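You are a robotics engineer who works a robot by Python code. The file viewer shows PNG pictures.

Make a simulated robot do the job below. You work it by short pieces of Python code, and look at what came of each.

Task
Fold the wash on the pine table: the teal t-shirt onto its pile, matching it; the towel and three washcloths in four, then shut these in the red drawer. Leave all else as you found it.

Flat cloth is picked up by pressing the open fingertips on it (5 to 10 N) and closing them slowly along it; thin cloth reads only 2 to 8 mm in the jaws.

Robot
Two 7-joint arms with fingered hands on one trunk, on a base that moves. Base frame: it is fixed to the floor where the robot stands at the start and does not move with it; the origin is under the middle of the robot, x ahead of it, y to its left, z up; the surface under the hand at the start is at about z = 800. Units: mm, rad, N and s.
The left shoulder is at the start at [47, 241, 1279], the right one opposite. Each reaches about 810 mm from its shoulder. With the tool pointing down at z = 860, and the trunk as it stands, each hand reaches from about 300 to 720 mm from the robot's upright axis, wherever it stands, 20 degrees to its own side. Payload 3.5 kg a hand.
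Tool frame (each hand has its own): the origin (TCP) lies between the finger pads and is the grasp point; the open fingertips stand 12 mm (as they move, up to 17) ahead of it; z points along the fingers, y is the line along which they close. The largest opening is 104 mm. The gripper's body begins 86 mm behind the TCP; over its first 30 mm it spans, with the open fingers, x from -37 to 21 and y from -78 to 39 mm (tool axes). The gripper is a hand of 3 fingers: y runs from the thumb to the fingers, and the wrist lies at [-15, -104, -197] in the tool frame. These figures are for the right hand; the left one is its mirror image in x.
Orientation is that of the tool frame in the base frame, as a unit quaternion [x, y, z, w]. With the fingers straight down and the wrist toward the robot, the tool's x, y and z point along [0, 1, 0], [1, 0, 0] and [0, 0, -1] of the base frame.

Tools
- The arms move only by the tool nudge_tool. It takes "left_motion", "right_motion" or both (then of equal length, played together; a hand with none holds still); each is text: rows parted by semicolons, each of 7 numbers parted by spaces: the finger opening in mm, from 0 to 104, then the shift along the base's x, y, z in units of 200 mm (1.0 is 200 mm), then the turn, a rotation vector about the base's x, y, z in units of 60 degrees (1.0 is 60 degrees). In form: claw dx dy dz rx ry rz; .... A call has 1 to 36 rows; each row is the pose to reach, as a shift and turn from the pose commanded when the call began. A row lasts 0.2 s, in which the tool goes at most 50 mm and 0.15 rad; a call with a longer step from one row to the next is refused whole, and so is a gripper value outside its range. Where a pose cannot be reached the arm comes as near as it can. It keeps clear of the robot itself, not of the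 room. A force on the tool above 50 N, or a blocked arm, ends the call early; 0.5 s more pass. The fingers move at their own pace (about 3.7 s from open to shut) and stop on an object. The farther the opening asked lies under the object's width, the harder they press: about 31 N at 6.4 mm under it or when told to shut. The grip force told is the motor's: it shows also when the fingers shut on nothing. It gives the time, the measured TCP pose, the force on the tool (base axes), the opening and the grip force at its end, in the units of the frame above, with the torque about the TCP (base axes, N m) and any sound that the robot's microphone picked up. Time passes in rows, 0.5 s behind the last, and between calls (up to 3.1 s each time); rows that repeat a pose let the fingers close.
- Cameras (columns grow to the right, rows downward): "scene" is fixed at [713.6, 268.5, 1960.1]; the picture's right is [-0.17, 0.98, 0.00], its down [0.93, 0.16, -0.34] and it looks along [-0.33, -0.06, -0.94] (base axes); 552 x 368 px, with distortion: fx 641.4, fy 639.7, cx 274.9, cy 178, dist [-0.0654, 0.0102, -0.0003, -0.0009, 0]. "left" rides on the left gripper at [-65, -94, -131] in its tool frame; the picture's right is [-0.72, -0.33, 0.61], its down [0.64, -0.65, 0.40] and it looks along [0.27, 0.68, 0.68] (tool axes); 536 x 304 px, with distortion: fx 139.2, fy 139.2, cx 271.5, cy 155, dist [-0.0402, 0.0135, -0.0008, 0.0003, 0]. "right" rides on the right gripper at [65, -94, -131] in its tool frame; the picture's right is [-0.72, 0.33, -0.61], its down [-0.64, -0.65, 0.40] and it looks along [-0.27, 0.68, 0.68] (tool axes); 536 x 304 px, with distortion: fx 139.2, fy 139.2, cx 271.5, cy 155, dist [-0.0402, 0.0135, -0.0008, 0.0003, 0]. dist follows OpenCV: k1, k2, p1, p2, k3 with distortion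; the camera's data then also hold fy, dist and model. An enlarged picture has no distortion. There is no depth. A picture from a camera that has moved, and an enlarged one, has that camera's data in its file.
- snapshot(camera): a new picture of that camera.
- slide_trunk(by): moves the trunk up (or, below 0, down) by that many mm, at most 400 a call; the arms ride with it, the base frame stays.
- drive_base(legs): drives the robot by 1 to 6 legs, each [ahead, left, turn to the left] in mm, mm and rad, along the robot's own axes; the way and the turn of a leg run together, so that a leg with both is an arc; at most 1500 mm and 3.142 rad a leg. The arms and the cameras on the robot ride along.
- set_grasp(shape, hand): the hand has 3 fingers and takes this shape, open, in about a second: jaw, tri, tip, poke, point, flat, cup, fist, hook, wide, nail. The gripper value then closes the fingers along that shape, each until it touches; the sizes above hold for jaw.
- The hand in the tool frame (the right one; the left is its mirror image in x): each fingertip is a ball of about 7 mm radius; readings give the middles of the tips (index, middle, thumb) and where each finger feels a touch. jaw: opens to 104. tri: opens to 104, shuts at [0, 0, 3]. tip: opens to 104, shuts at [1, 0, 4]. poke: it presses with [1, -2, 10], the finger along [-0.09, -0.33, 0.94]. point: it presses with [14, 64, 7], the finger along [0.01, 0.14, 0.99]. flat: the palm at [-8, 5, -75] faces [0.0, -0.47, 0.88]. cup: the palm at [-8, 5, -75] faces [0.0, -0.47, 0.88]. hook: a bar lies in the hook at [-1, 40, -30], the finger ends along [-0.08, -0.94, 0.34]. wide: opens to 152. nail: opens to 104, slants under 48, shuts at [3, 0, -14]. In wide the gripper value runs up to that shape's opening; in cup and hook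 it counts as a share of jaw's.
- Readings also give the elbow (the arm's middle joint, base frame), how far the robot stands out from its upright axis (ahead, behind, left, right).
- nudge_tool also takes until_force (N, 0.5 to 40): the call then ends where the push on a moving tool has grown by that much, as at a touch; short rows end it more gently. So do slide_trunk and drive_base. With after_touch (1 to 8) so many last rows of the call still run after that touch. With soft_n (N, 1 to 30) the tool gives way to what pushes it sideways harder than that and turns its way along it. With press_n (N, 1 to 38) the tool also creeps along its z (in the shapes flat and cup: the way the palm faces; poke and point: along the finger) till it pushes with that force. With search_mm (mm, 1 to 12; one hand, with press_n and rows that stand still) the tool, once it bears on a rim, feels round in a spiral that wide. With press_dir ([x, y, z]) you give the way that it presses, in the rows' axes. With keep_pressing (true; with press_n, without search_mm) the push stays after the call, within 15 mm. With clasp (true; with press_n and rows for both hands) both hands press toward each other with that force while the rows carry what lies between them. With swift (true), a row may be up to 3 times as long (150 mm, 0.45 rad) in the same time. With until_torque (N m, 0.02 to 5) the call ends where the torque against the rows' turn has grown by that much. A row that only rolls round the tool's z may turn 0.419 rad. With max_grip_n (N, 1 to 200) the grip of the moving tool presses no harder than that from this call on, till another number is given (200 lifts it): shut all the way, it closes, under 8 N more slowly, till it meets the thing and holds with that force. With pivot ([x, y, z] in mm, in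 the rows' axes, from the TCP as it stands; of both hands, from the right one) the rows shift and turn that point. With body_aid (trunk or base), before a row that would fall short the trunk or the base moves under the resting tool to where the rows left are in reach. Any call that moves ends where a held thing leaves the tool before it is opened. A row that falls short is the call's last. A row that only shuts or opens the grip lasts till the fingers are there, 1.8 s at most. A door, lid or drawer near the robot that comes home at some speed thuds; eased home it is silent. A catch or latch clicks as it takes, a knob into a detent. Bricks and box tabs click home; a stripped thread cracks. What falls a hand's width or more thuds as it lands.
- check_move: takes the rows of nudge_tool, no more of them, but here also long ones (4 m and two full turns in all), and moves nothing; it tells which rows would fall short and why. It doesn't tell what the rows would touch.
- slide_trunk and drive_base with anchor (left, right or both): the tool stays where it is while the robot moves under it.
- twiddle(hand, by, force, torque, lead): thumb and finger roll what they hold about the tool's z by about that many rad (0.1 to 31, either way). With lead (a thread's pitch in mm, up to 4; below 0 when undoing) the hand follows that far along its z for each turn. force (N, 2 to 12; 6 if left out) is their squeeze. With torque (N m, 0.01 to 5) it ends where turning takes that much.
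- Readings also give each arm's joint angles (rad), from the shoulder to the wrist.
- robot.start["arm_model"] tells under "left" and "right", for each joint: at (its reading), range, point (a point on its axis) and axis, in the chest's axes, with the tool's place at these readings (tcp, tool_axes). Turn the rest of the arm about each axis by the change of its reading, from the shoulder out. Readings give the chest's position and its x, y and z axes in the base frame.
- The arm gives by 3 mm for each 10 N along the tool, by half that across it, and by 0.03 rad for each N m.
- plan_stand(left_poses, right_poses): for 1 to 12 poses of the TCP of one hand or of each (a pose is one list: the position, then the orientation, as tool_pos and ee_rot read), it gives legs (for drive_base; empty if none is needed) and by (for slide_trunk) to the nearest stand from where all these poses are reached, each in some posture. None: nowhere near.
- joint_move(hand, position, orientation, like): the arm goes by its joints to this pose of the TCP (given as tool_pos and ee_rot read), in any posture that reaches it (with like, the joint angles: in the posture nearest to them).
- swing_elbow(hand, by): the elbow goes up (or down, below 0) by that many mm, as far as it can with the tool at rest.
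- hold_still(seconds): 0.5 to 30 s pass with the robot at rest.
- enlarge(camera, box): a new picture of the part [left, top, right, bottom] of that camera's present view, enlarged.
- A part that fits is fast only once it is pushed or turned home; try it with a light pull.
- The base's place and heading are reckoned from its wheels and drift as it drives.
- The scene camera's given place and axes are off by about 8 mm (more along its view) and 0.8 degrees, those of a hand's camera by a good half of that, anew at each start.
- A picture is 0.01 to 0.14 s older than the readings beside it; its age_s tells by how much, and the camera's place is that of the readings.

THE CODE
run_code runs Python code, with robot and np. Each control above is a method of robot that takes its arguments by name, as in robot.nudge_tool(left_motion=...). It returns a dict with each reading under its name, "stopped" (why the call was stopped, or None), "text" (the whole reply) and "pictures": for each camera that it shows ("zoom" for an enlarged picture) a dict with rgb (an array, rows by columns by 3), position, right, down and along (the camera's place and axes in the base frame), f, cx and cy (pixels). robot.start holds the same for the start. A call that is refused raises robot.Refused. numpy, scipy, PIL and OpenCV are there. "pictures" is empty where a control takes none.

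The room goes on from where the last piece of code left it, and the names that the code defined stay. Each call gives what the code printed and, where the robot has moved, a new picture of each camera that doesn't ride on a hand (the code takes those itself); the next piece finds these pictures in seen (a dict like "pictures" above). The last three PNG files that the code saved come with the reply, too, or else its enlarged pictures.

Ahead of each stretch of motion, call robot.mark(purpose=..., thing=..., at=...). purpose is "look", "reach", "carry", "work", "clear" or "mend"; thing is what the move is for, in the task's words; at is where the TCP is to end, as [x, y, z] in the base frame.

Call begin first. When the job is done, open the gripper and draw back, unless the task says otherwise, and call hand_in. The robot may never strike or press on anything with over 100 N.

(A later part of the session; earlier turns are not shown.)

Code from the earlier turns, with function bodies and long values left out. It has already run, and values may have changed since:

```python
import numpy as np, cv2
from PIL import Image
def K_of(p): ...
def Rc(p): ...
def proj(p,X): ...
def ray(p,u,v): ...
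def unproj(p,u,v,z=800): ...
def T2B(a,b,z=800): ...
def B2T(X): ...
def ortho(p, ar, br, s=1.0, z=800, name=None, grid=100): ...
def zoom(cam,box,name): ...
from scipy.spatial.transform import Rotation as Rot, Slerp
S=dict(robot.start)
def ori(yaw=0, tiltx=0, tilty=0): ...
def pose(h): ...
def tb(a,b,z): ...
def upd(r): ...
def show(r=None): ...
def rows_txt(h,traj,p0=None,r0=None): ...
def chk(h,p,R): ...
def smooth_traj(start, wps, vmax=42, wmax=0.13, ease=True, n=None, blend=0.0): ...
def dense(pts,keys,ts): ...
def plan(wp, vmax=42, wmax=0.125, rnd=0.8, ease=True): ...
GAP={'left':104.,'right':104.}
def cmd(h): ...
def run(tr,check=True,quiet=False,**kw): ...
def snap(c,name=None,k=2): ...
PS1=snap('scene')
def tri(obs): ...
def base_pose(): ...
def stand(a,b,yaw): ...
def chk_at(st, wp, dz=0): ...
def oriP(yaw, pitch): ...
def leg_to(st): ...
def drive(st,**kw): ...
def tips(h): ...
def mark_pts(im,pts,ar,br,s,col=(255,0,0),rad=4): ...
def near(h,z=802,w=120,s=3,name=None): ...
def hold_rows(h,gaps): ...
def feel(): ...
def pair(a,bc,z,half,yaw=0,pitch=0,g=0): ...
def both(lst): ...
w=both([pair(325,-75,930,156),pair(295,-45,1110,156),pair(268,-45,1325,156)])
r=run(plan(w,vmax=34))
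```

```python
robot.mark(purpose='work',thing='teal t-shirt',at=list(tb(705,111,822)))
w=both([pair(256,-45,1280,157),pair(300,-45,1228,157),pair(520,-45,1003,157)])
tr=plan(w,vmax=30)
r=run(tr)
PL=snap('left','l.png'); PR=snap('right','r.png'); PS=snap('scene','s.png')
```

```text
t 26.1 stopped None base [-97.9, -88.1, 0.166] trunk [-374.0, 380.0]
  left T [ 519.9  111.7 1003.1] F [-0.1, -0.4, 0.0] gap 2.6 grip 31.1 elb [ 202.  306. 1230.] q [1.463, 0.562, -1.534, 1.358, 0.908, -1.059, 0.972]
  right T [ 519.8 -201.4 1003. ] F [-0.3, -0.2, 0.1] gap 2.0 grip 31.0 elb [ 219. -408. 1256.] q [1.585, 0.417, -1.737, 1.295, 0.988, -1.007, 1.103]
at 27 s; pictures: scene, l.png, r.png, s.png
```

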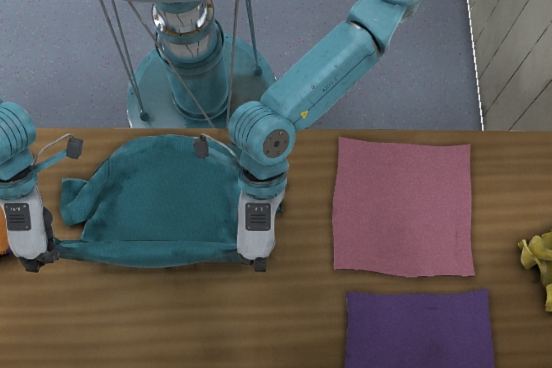

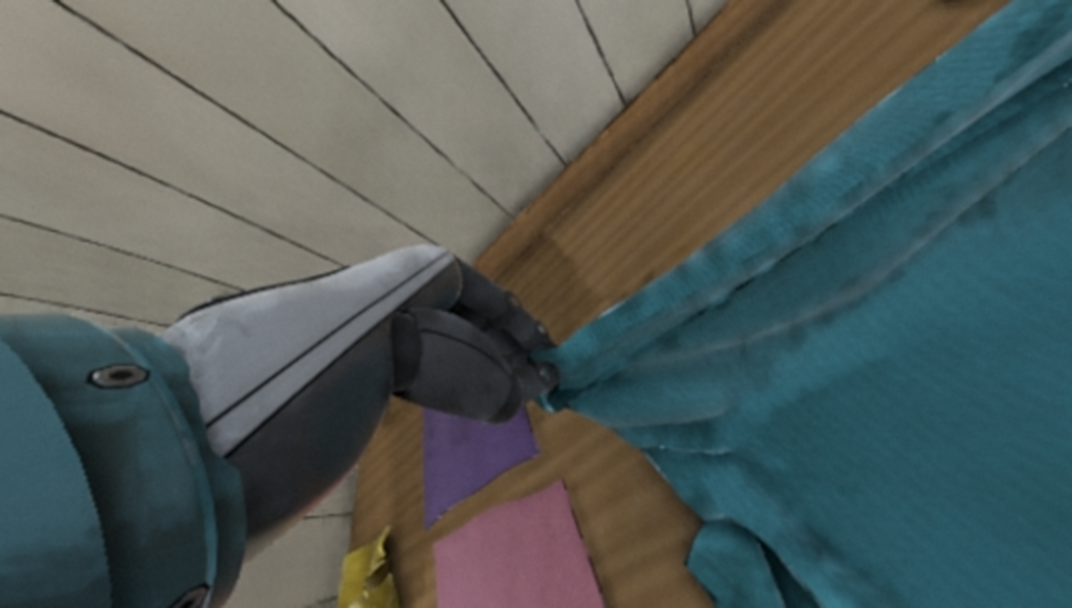

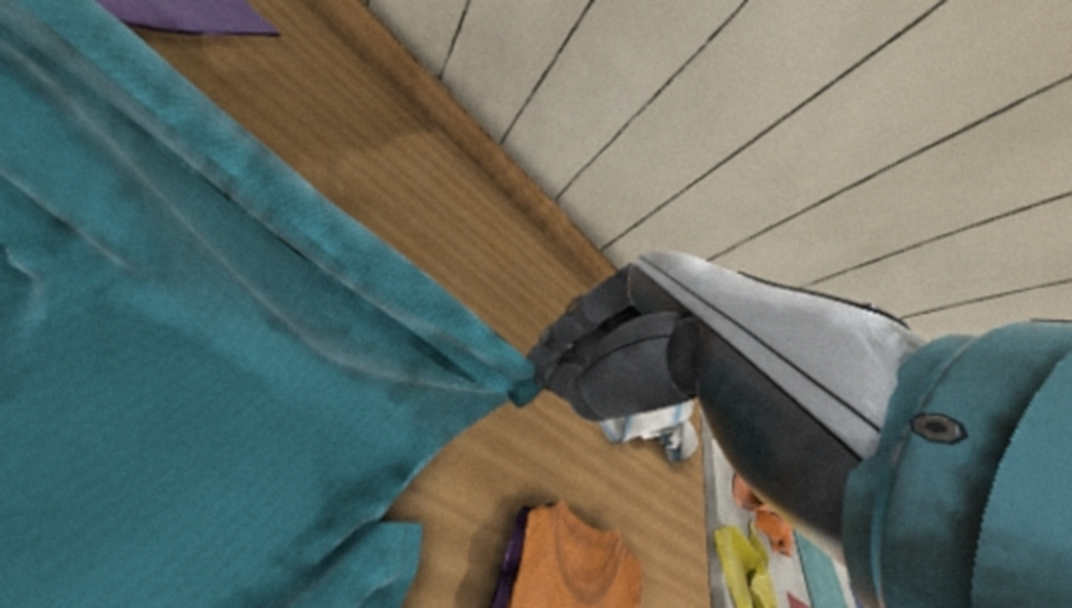

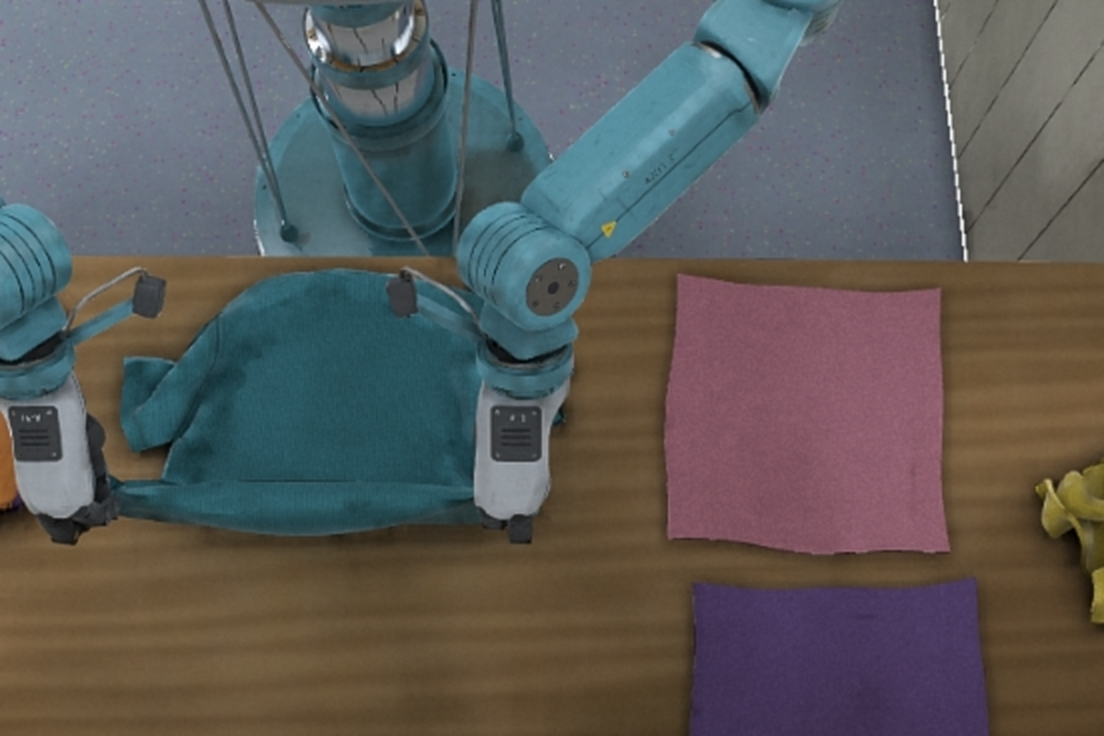

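```python
Z=zoom('scene',[50,115,230,235],'z1.png')
ortho(Z,(200,520),(-320,120),2.5,z=803,name='o_scene.png',grid=50)
Z=zoom('scene',[110,120,230,200],'z2.png')
```

```text
at 27 s; pictures: z1.png, o_scene.png, z2.png
```

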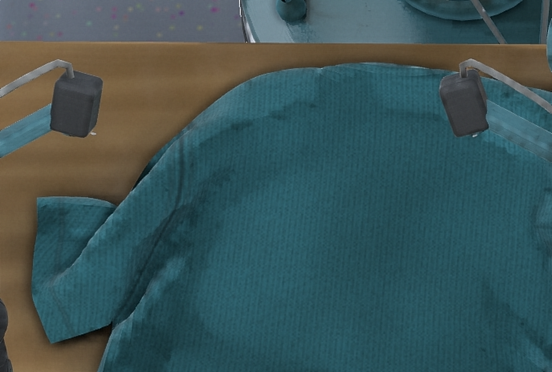

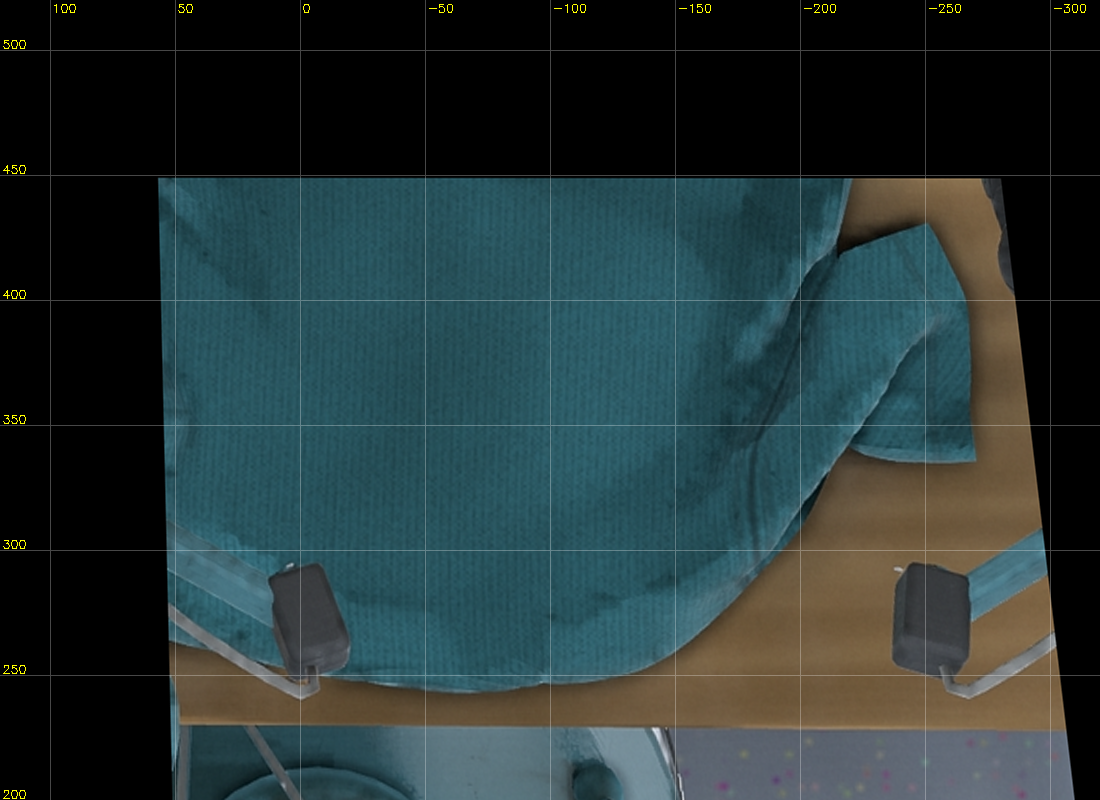

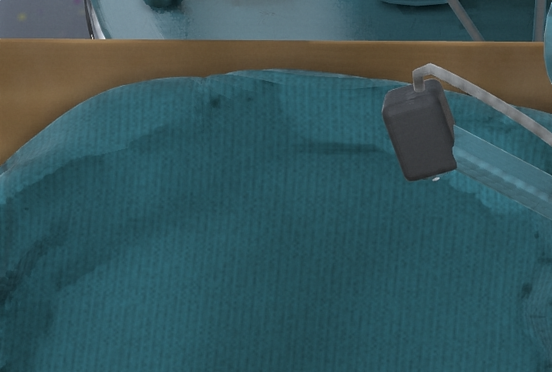

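```python
for sa in (-111,-150,-180):
  for yw,pt in ((0,0),(0,-12),(30,0),(45,0),(30,-10)):
    w=both([pair(330,-45,1230,157,yw*.7,pt*.7),pair(270,-45,1310,157,yw,pt),pair(205,-45,1305,157,yw,pt),pair(200,-45,1200,157,yw,pt),pair(200,-45,1040,157,yw,pt),pair(330,-45,980,157,yw*.5,pt*.5),pair(450,-45,910,157)])
    if sa!=-111:
        # same relative start
        pass
    print(sa,yw,pt,chk_at(stand(sa,-69.4,-0.49),w)[:200].replace('\n',' | '))
```

```text
-111 0 0 left hand would fall short: row 4, 5, 6 (row 4: joint 4 at its end (1 is at the shoulder); short by 46.0 mm and 0.0 rad; another posture of the arm reaches the last pose; with body_aid the robot looks
-111 0 -12 left hand would fall short: row 5, 6 (row 5: joint 4 at its end (1 is at the shoulder); short by 131.0 mm and 0.0 rad; another posture of the arm reaches the last pose; with body_aid the robot looks f
-111 30 0 left hand would fall short: row 4, 5, 6 (row 4: joint 4 at its end (1 is at the shoulder); short by 28.0 mm and 0.0 rad; another posture of the arm reaches the last pose; with body_aid the robot looks
-111 45 0 left hand would fall short: row 5, 6 (row 5: joint 4 at its end (1 is at the shoulder); short by 158.0 mm and 0.0 rad; another posture of the arm reaches the last pose; with body_aid the robot looks f
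-111 30 -10 left hand would fall short: row 5 (row 5: joint 4 at its end (1 is at the shoulder); short by 117.0 mm and 0.0 rad; another posture of the arm reaches the last pose; with body_aid the robot looks for 
-150 0 0 left hand would fall short: row 5, 6 (row 5: joint 4 at its end (1 is at the shoulder); short by 157.0 mm and 0.0 rad; another posture of the arm reaches the last pose; with body_aid the robot looks f
-150 0 -12 every row is in reach
-150 30 0 left hand would fall short: row 5 (row 5: joint 4 at its end (1 is at the shoulder); short by 119.0 mm and 0.0 rad; another posture of the arm reaches the last pose; with body_aid the robot looks for 
-150 45 0 every row is in reach
-150 30 -10 every row is in reach
-180 0 0 every row is in reach
-180 0 -12 every row is in reach
-180 30 0 every row is in reach
-180 45 0 every row is in reach
-180 30 -10 every row is in reach
at 27 s; pictures: scene
```

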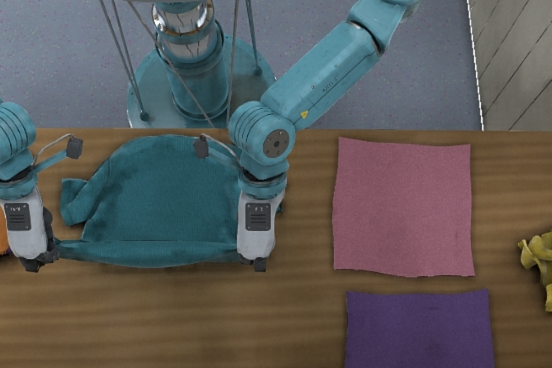

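```python
robot.mark(purpose='mend',thing='teal t-shirt',at=list(tb(195,112,1050)))
r=drive(stand(-190,-60,0))
w=both([pair(330,-45,1230,157),pair(265,-45,1325,157),pair(195,-45,1325,157),pair(190,-45,1200,157),pair(195,-45,1050,157)])
r=run(plan(w,vmax=32))
PL=snap('left','l.png'); PR=snap('right','r.png'); PS=snap('scene','s.png')
```

```text
t 28.0 stopped None base [-177.6, -90.8, 0.179] trunk [-374.0, 380.0]
  left T [ 439.5  127.5 1003.6] F [-0.3, -0.2, 0.0] gap 2.6 grip 31.0 elb [ 120.  319. 1230.] q [1.463, 0.564, -1.534, 1.36, 0.906, -1.059, 0.972]
  right T [ 442.2 -186.4 1003.5] F [-0.2, 0.7, 0.3] gap 2.0 grip 30.9 elb [ 143. -396. 1256.] q [1.585, 0.417, -1.737, 1.295, 0.986, -1.007, 1.105]
  base T [-190.7  -58.6    0. ] 0.26
t 33.8 stopped None base [-178.0, -90.8, 0.179] trunk [-374.0, 380.0]
  left T [ 195.   111.7 1049. ] F [0.1, 0.1, 0.2] gap 2.6 grip 31.1 elb [  59.  404. 1269.] q [1.614, 0.92, -1.682, 2.48, 0.803, -1.51, 1.602]
  right T [ 195.1 -202.  1049.5] F [0.3, 0.8, 0.2] gap 1.7 grip 31.9 elb [  90. -493. 1293.] q [1.737, 0.787, -1.805, 2.456, 0.836, -1.506, 1.745]
at 36 s; pictures: scene, l.png, r.png, s.png
```

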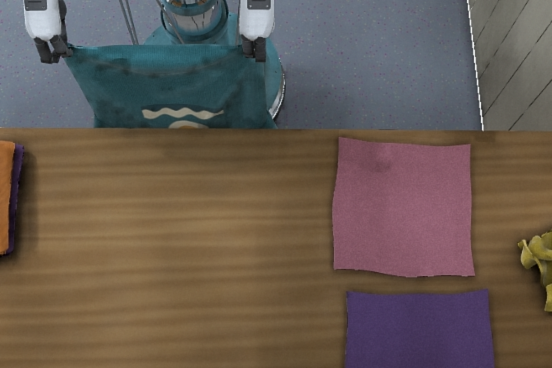

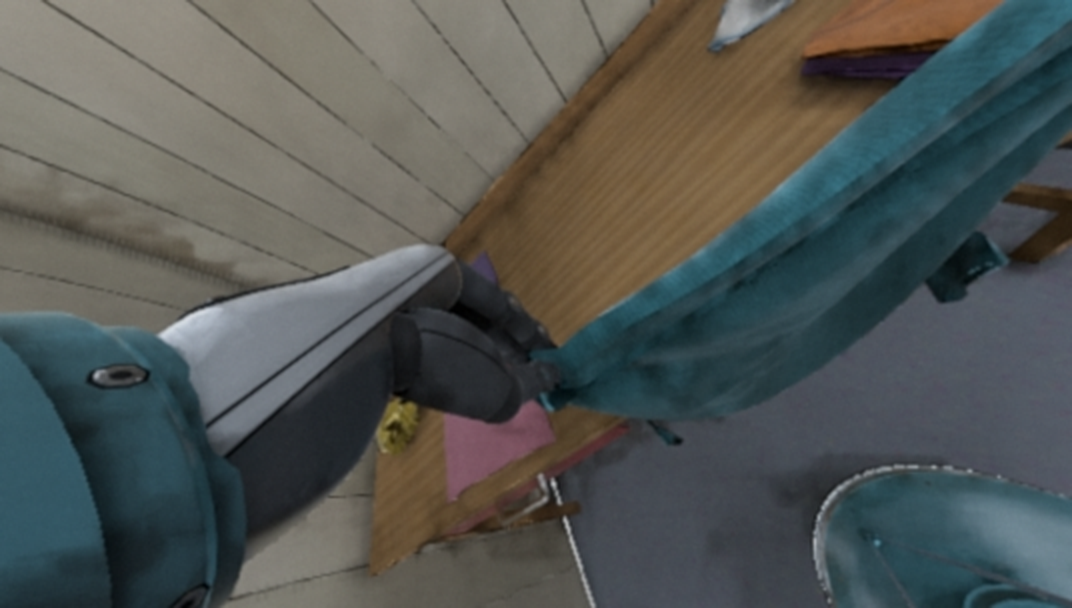

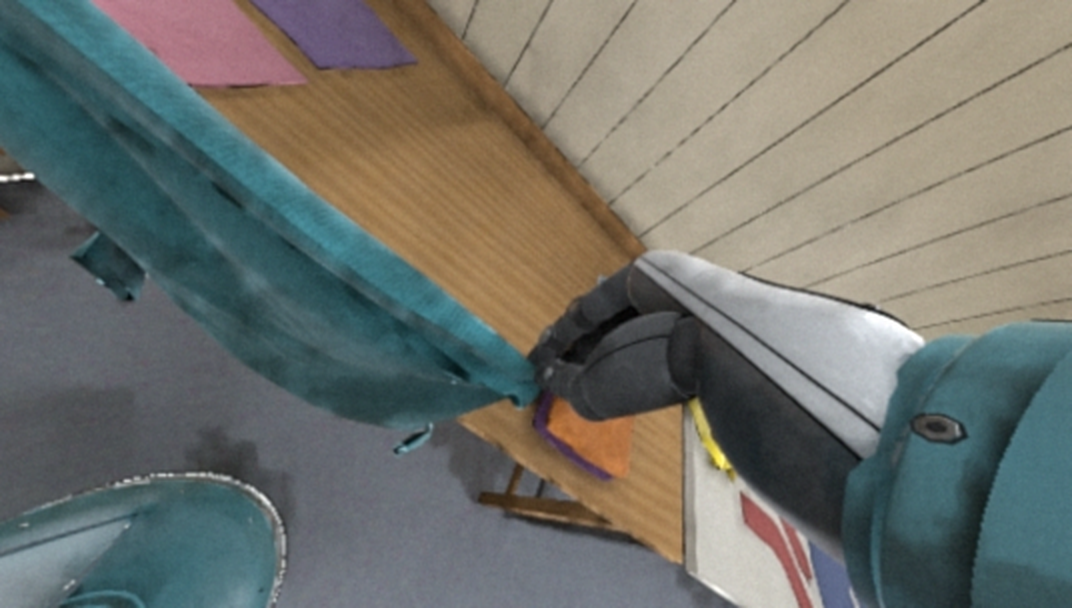

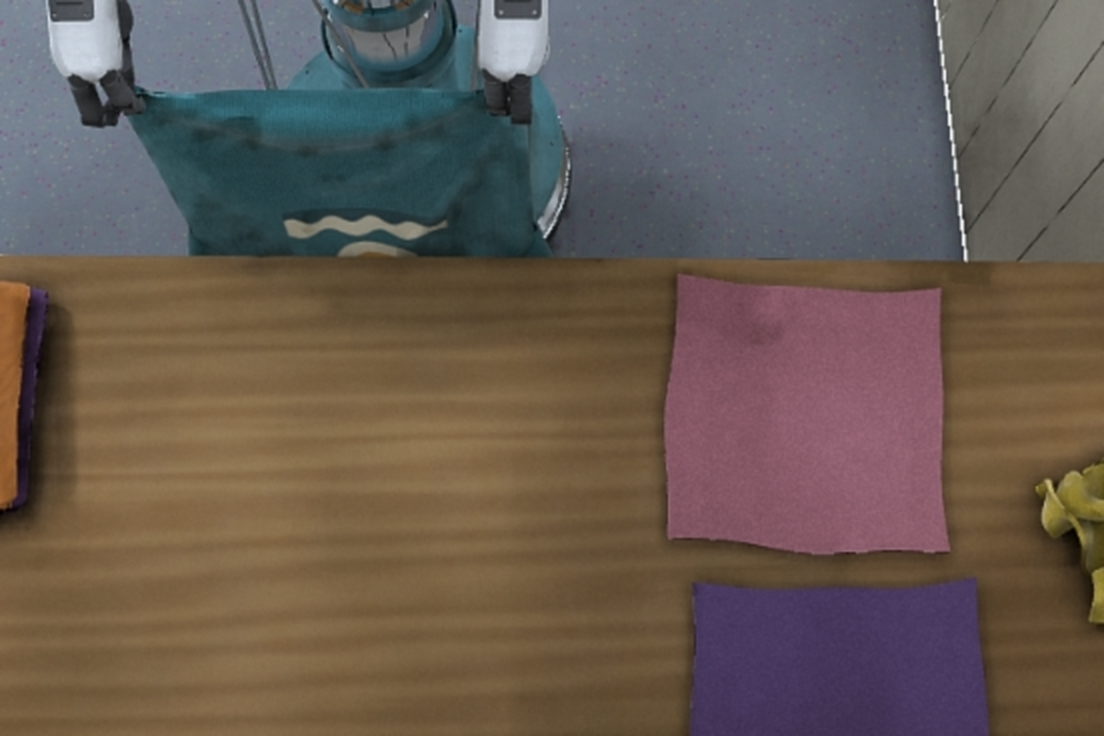

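```python
robot.mark(purpose='work',thing='teal t-shirt',at=list(tb(690,112,825)))
w=both([pair(320,-45,1035,157),pair(420,-45,965,157),pair(465,-45,890,157)])
r=run(plan(w,vmax=28))
PS=snap('scene','s0.png')
r=drive(stand(-5,-60,0))
PS=snap('scene','s.png'); PL=snap('left','l.png')
```

```text
t 39.5 stopped None base [-178.0, -90.8, 0.179] trunk [-374.0, 380.0]
  left T [465.  112.1 890.8] F [-0.7, -0.5, 0.0] gap 2.6 grip 31.1 elb [ 133.  258. 1186.] q [1.34, 0.347, -1.691, 0.942, 0.916, -0.75, 0.941]
  right T [ 464.7 -201.8  890.3] F [0.0, 0.7, 0.1] gap 1.7 grip 30.9 elb [ 143. -355. 1198.] q [1.398, 0.279, -1.834, 0.925, 0.97, -0.726, 1.049]
t 42.2 stopped None base [4.4, -59.2, 0.174] trunk [-374.0, 380.0]
  left T [653.2 107.4 889.8] F [0.0, -0.3, -0.1] gap 2.6 grip 31.1 elb [ 321.  254. 1186.] q [1.339, 0.347, -1.691, 0.944, 0.913, -0.749, 0.944]
  right T [ 651.2 -206.9  889.5] F [-0.4, 1.1, 0.1] gap 1.7 grip 30.8 elb [ 329. -360. 1198.] q [1.398, 0.281, -1.836, 0.929, 0.967, -0.726, 1.052]
  base T [ -5.9 -59.1   0. ] -0.03
at 43 s; pictures: scene, s0.png, s.png, l.png
```

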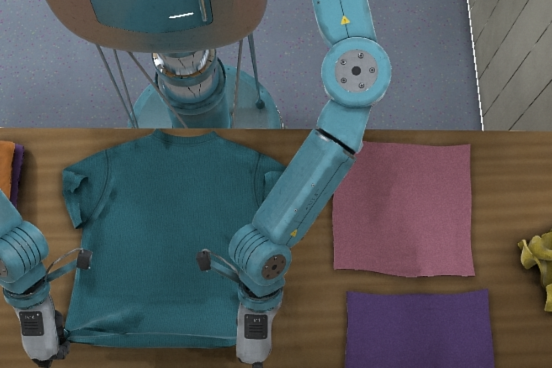

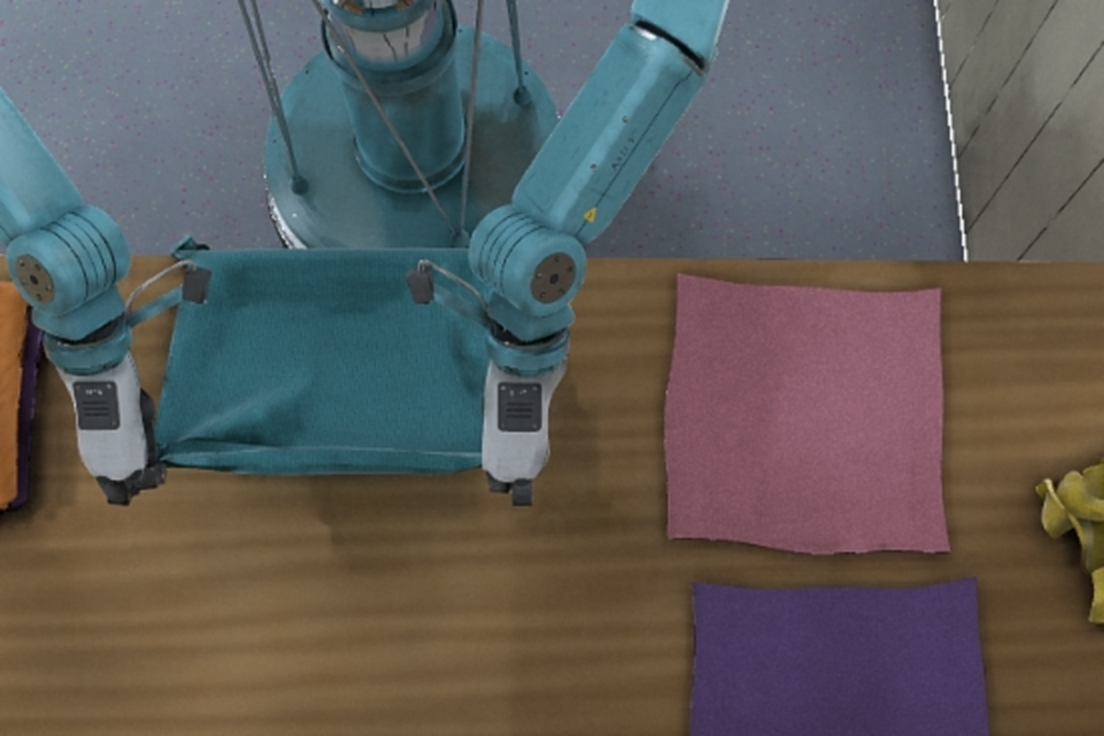

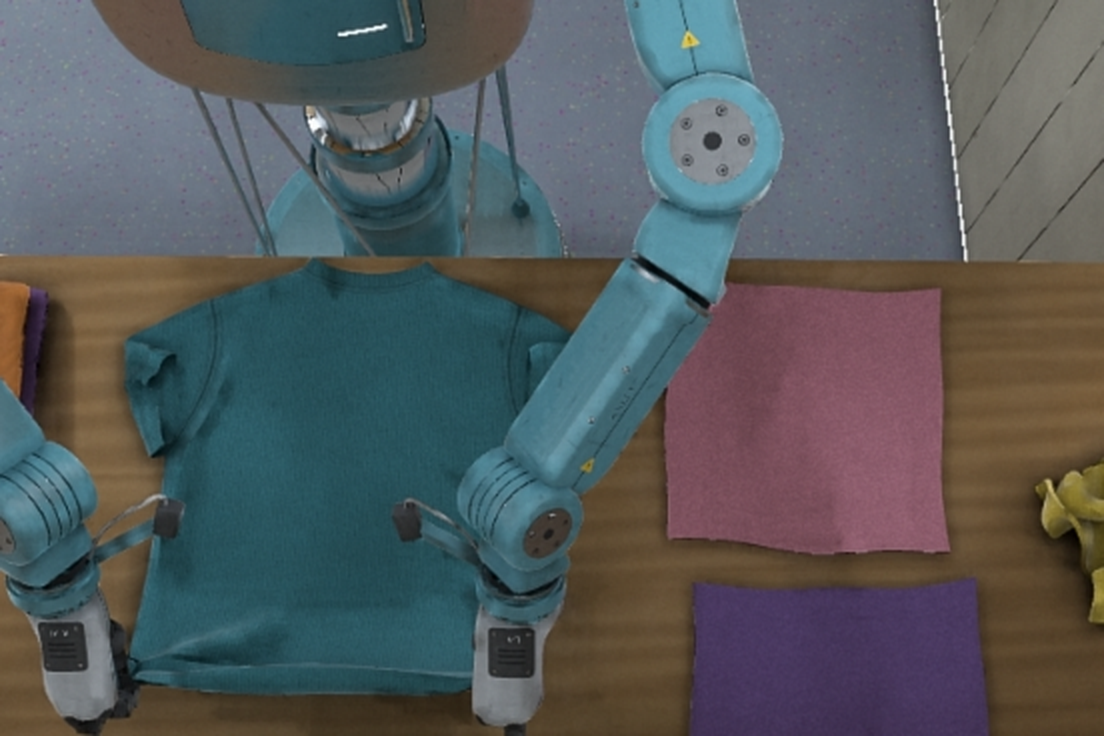

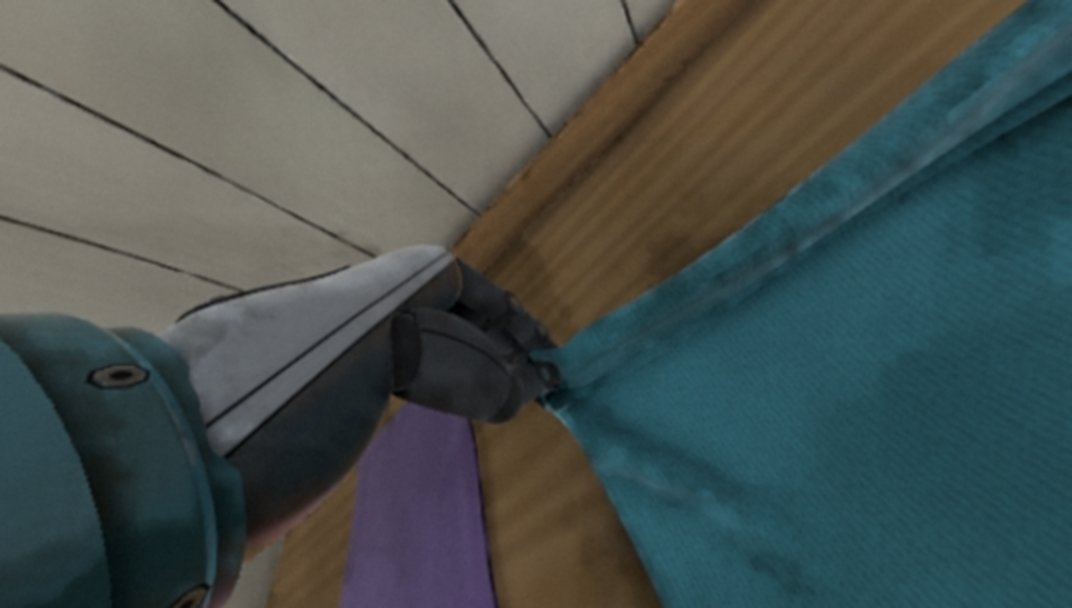

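```python
def cam_in_robot(p,bp):
    x,y,h=bp; Rz=Rot.from_euler('z',-h); q=dict(p)
    q['position']=Rz.apply(p['position']-np.array([x,y,0]))
    for k in('right','down','along'): q[k]=Rz.apply(p[k])
    return q
c1=cam_in_robot(PS1,(-3.3,-0.2,0.002)); c2=cam_in_robot(PS,S['robot x, y, heading'])
def tri_raw(obs):
    A=np.zeros((3,3));B=np.zeros(3)
    for p,u,v in obs:
        r=ray(p,u,v);M=np.eye(3)-np.outer(r,r);A+=M;B+=M@p['position']
    X=np.linalg.solve(A,B); return np.round(X,1),[round(float(np.linalg.norm(np.cross(X-p['position'],ray(p,u,v)))),1) for p,u,v in obs]
a=Image.fromarray(PS1['rgb'][0:135,70:310]).resize((1200,675),Image.BICUBIC); b=Image.fromarray(PS['rgb'][0:135,40:280]).resize((1200,675),Image.BICUBIC)
Image.fromarray(np.vstack([np.array(a),np.array(b)])).save('c.png')
print(tri_raw([(c1,224,28),(c2,204,20.5)]))
```

```text
(array([ 142. ,   80.7, 1036.8]), [0.2, 0.2])
at 43 s; pictures: c.png
```

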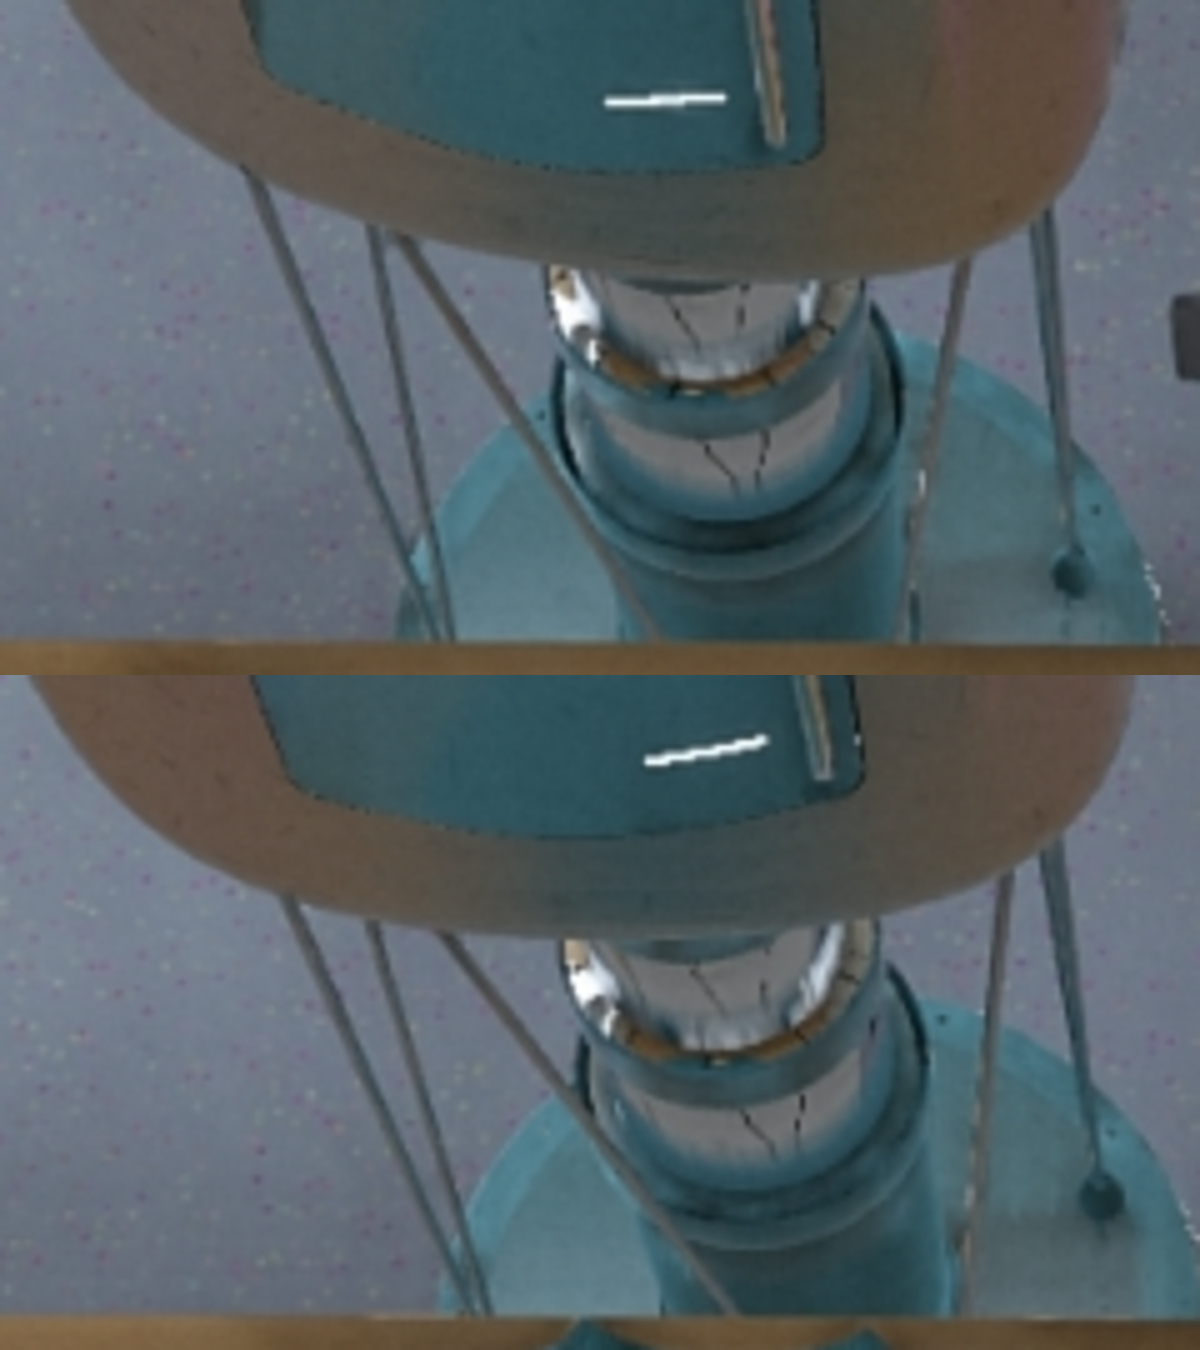

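```python
r=upd(robot.slide_trunk(by=-150,anchor='both')); show(r); print(r['chest position'],r['chest axes'])
w=both([pair(672,-49,828,157,0,0)])
r=run(plan(w,vmax=25))
PS=snap('scene','s.png'); zl=zoom('left',[240,100,420,260],'z1.png'); zr=zoom('right',[120,100,300,260],'z2.png')
for a in range(700,820,20):
  for pt in (0,20):
    print(a,pt,chk_at(base_pose(),both([pair(a,-49,818,157,0,pt)]))[:130].replace('\n',' | '))
```

```text
t 45.6 stopped None base [4.8, -59.1, 0.174] trunk [-224.0, 530.0]
  left T [653.2 107.  891.2] F [0.3, -0.2, -0.2] gap 2.6 grip 30.7 elb [ 352.  322. 1108.] q [1.703, 0.588, -1.595, 1.482, 0.976, -1.124, 1.033]
  right T [ 651.  -206.7  891. ] F [0.3, 0.3, 0.0] gap 1.7 grip 31.1 elb [ 361. -427. 1130.] q [1.799, 0.518, -1.744, 1.47, 1.026, -1.08, 1.141]
[76.0, -49.3, 1129.8] [[0.9659, 0.1688, -0.1965], [-0.1722, 0.9851, 0.0], [0.1936, 0.0338, 0.9805]]
t 47.6 stopped None base [4.9, -59.1, 0.174] trunk [-224.0, 530.0]
  left T [672.  108.3 827. ] F [0.2, -0.2, 0.1] gap 2.6 grip 30.9 elb [ 358.  302. 1074.] q [1.583, 0.515, -1.607, 1.312, 0.901, -1.0, 1.018]
  right T [ 671.  -206.1  827.1] F [-0.5, 0.8, 0.2] gap 1.7 grip 31.3 elb [ 368. -406. 1092.] q [1.669, 0.443, -1.756, 1.292, 0.951, -0.96, 1.119]
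700 0 every row is in reach
700 20 every row is in reach
720 0 every row is in reach
720 20 every row is in reach
740 0 every row is in reach
740 20 every row is in reach
760 0 right hand would fall short: row 1 (row 1: the arm is stretched; short by 4.0 mm and 0.0 rad; the last pose is in reach with the t
760 20 every row is in reach
780 0 left hand would fall short: row 1 (row 1: the arm is stretched; short by 20.0 mm and 0.0 rad; the last pose is in reach with the t
780 20 every row is in reach
800 0 left hand would fall short: row 1 (row 1: the arm is stretched; short by 39.0 mm and 0.0 rad; the last pose is in reach with the t
800 20 every row is in reach
at 48 s; pictures: scene, s.png, z1.png, z2.png
```

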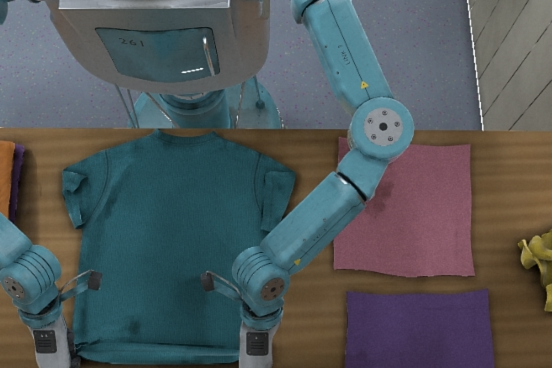

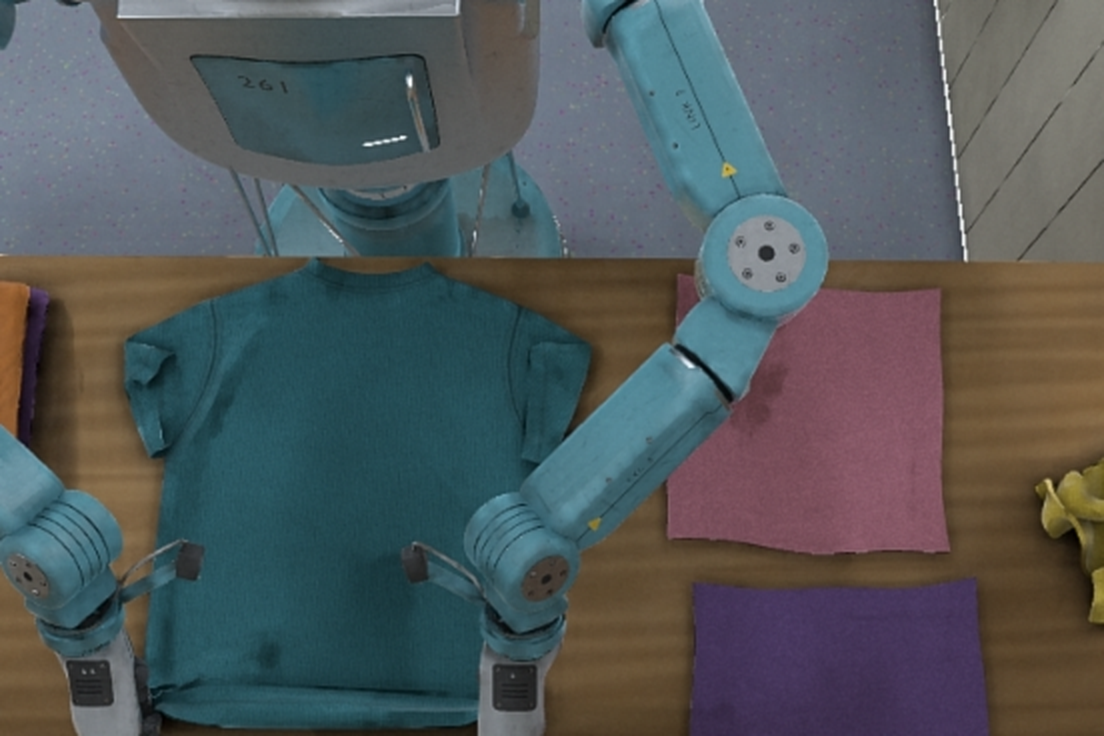

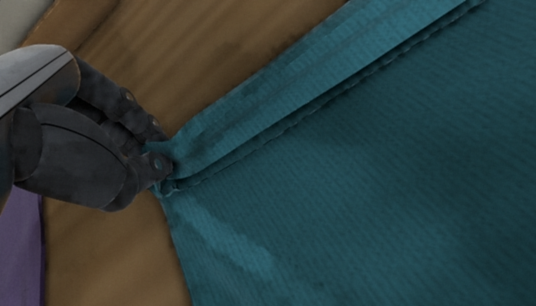

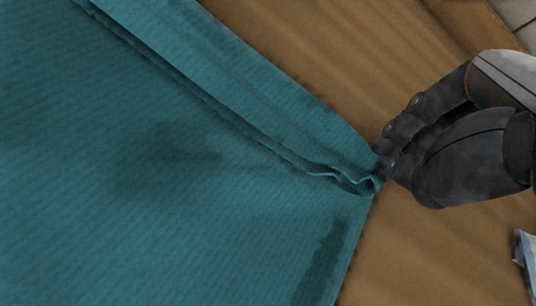

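```python
robot.mark(purpose='clear',thing='teal t-shirt',at=list(tb(770,108,880)))
w=both([pair(676,-49,824,157,0,8,g=30),pair(690,-49,823,157,0,18,g=30),pair(772,-49,823,157,0,20,g=30),pair(776,-49,880,157,0,20,g=44)])
t1=plan({h:v[:1] for h,v in w.items()},vmax=1.2,wmax=0.03,ease=False)
print(len(t1['left']))
def chain(trs): return {h:sum([t[h] for t in trs],[]) for h in trs[0]}
def plan_from(prev,wp,**kw):
    # plan that starts where the rows prev end
    global cmd
    old=cmd; og=dict(GAP)
    try:
        cmd=lambda h:(np.array(prev[h][-1][1]),prev[h][-1][2])
        for h in wp: GAP[h]=prev[h][-1][0]
        return plan(wp,**kw)
    finally:
        cmd=old; GAP.update(og)
t2=plan_from(t1,{h:v[1:3] for h,v in w.items()},vmax=14,wmax=0.08,ease=False,rnd=0)
t3=plan_from(t2,{h:v[3:] for h,v in w.items()},vmax=30)
r=run(chain([t1,t2,t3]))
PS=snap('scene','s.png'); PL=snap('left'); PR=snap('right')
Image.fromarray(np.hstack([ortho(PL,(560,860),(-150,200),2,z=803,grid=50),ortho(PR,(560,860),(-300,50),2,z=803,grid=50)])).save('n.png')
```

```text
5
t 51.7 stopped None base [4.9, -59.1, 0.174] trunk [-224.0, 530.0]
  left T [776.  108.1 880.6] F [0.0, 0.9, -0.8] gap 40.6 grip 0.0 elb [ 374.  264. 1078.] q [1.609, 0.382, -1.611, 1.011, 0.635, -0.719, 1.103]
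  right T [ 776.2 -206.1  879.5] F [-0.2, -0.2, -0.4] gap 42.9 grip 0.1 elb [ 380. -367. 1094.] q [1.682, 0.305, -1.778, 0.97, 0.695, -0.689, 1.213]
at 52 s; pictures: scene, s.png, n.png
```

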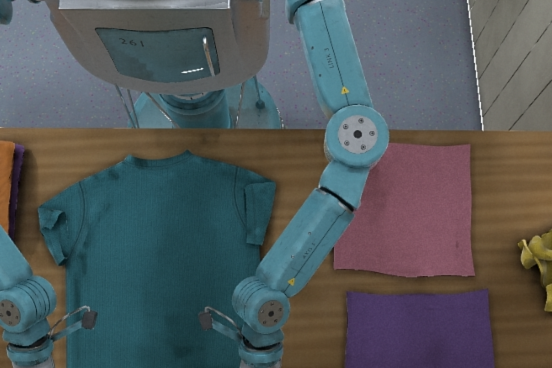

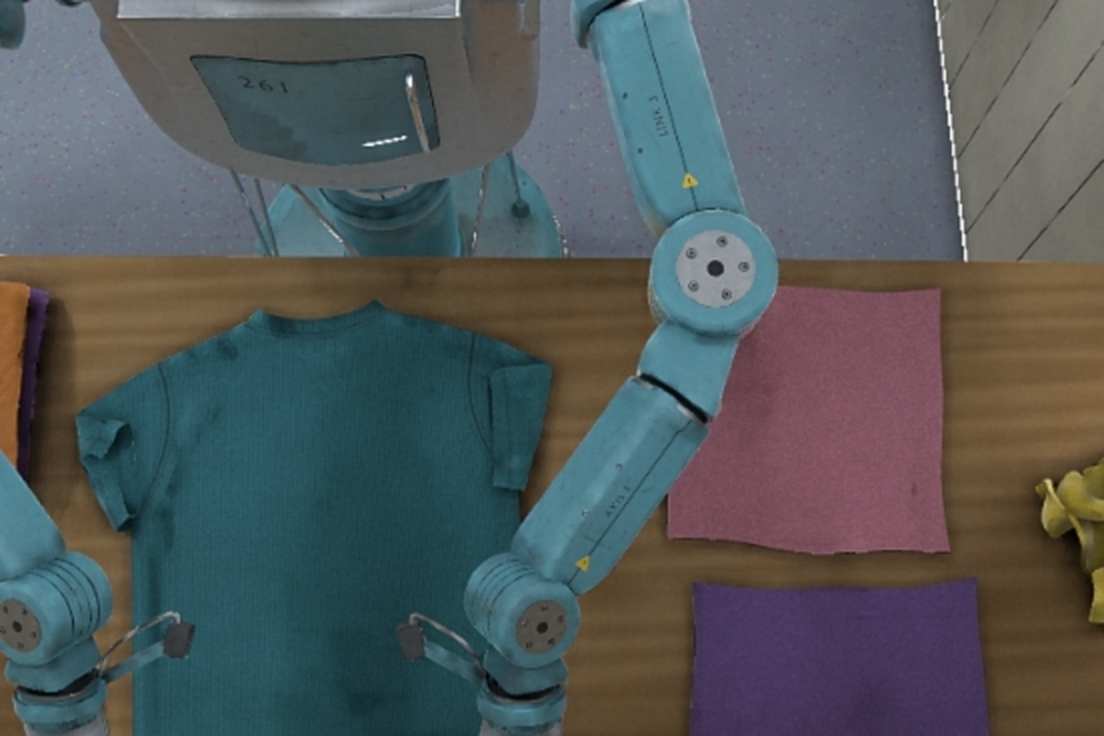

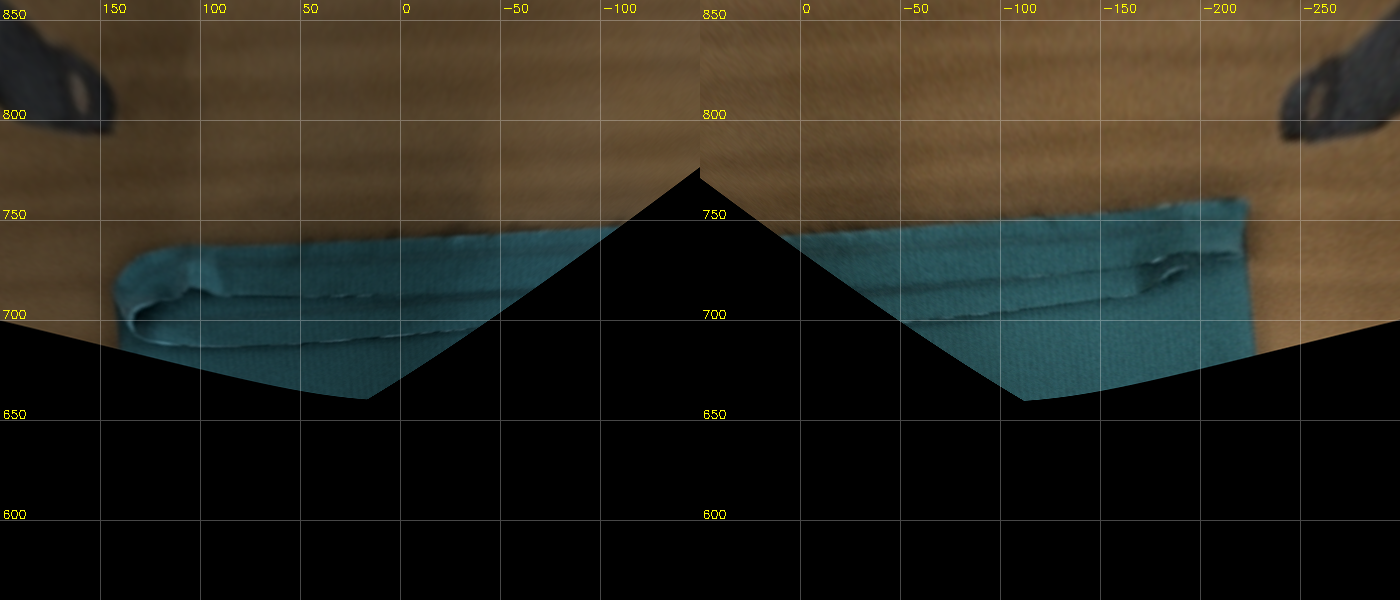

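```python
def scene_hi(boxes=((0,110,190,237),(150,110,340,237),(0,225,190,352),(150,225,340,352),(0,241,190,368),(150,241,340,368))):
    return [robot.enlarge(camera='scene',box=list(b))['pictures']['zoom'] for b in boxes]
def mosaic(ps,ar,br,s,z=803,name=None,grid=50):
    out=None
    for p in ps:
        im=ortho(p,ar,br,s,z=z,grid=0)
        q=dict(p); q['rgb']=np.full(p['rgb'].shape,255,np.uint8); m=ortho(q,ar,br,s,z=z,grid=0)[...,0]>=255
        m=cv2.erode(m.astype(np.uint8),np.ones((5,5),np.uint8))>0
        if out is None: out=im*0
        out[m]=im[m]
    out=add_grid(out,ar,br,s,grid)
    if name: Image.fromarray(out).save(name)
    return out
def add_grid(im,ar,br,s,grid):
    if not grid: return im
    ov=im.copy()
    for g in np.arange(np.ceil(ar[0]/grid)*grid,ar[1],grid):
        y=int(round((ar[1]-g)*s)); cv2.line(ov,(0,y),(im.shape[1],y),(255,255,255),1)
    for g in np.arange(np.ceil(br[0]/grid)*grid,br[1],grid):
        x=int(round((br[1]-g)*s)); cv2.line(ov,(x,0),(x,im.shape[0]),(255,255,255),1)
    im=cv2.addWeighted(im,0.8,ov,0.2,0)
    for g in np.arange(np.ceil(ar[0]/grid)*grid,ar[1],grid):
        y=int(round((ar[1]-g)*s)); cv2.putText(im,str(int(g)),(2,y-2),cv2.FONT_HERSHEY_SIMPLEX,0.4,(255,255,0),1)
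    for g in np.arange(np.ceil(br[0]/grid)*grid,br[1],grid):
        x=int(round((br[1]-g)*s)); cv2.putText(im,str(int(g)),(x+2,12),cv2.FONT_HERSHEY_SIMPLEX,0.4,(255,255,0),1)
    return im
def bright(im,g=0.75): return (255*(im/255.)**g).astype(np.uint8)
ps=scene_hi()
im=mosaic([PL,PR,PS]+ps,(210,800),(-400,240),1.8)
Image.fromarray(bright(im)).save('m.png')
```

```text
at 52 s; pictures: m.png
```

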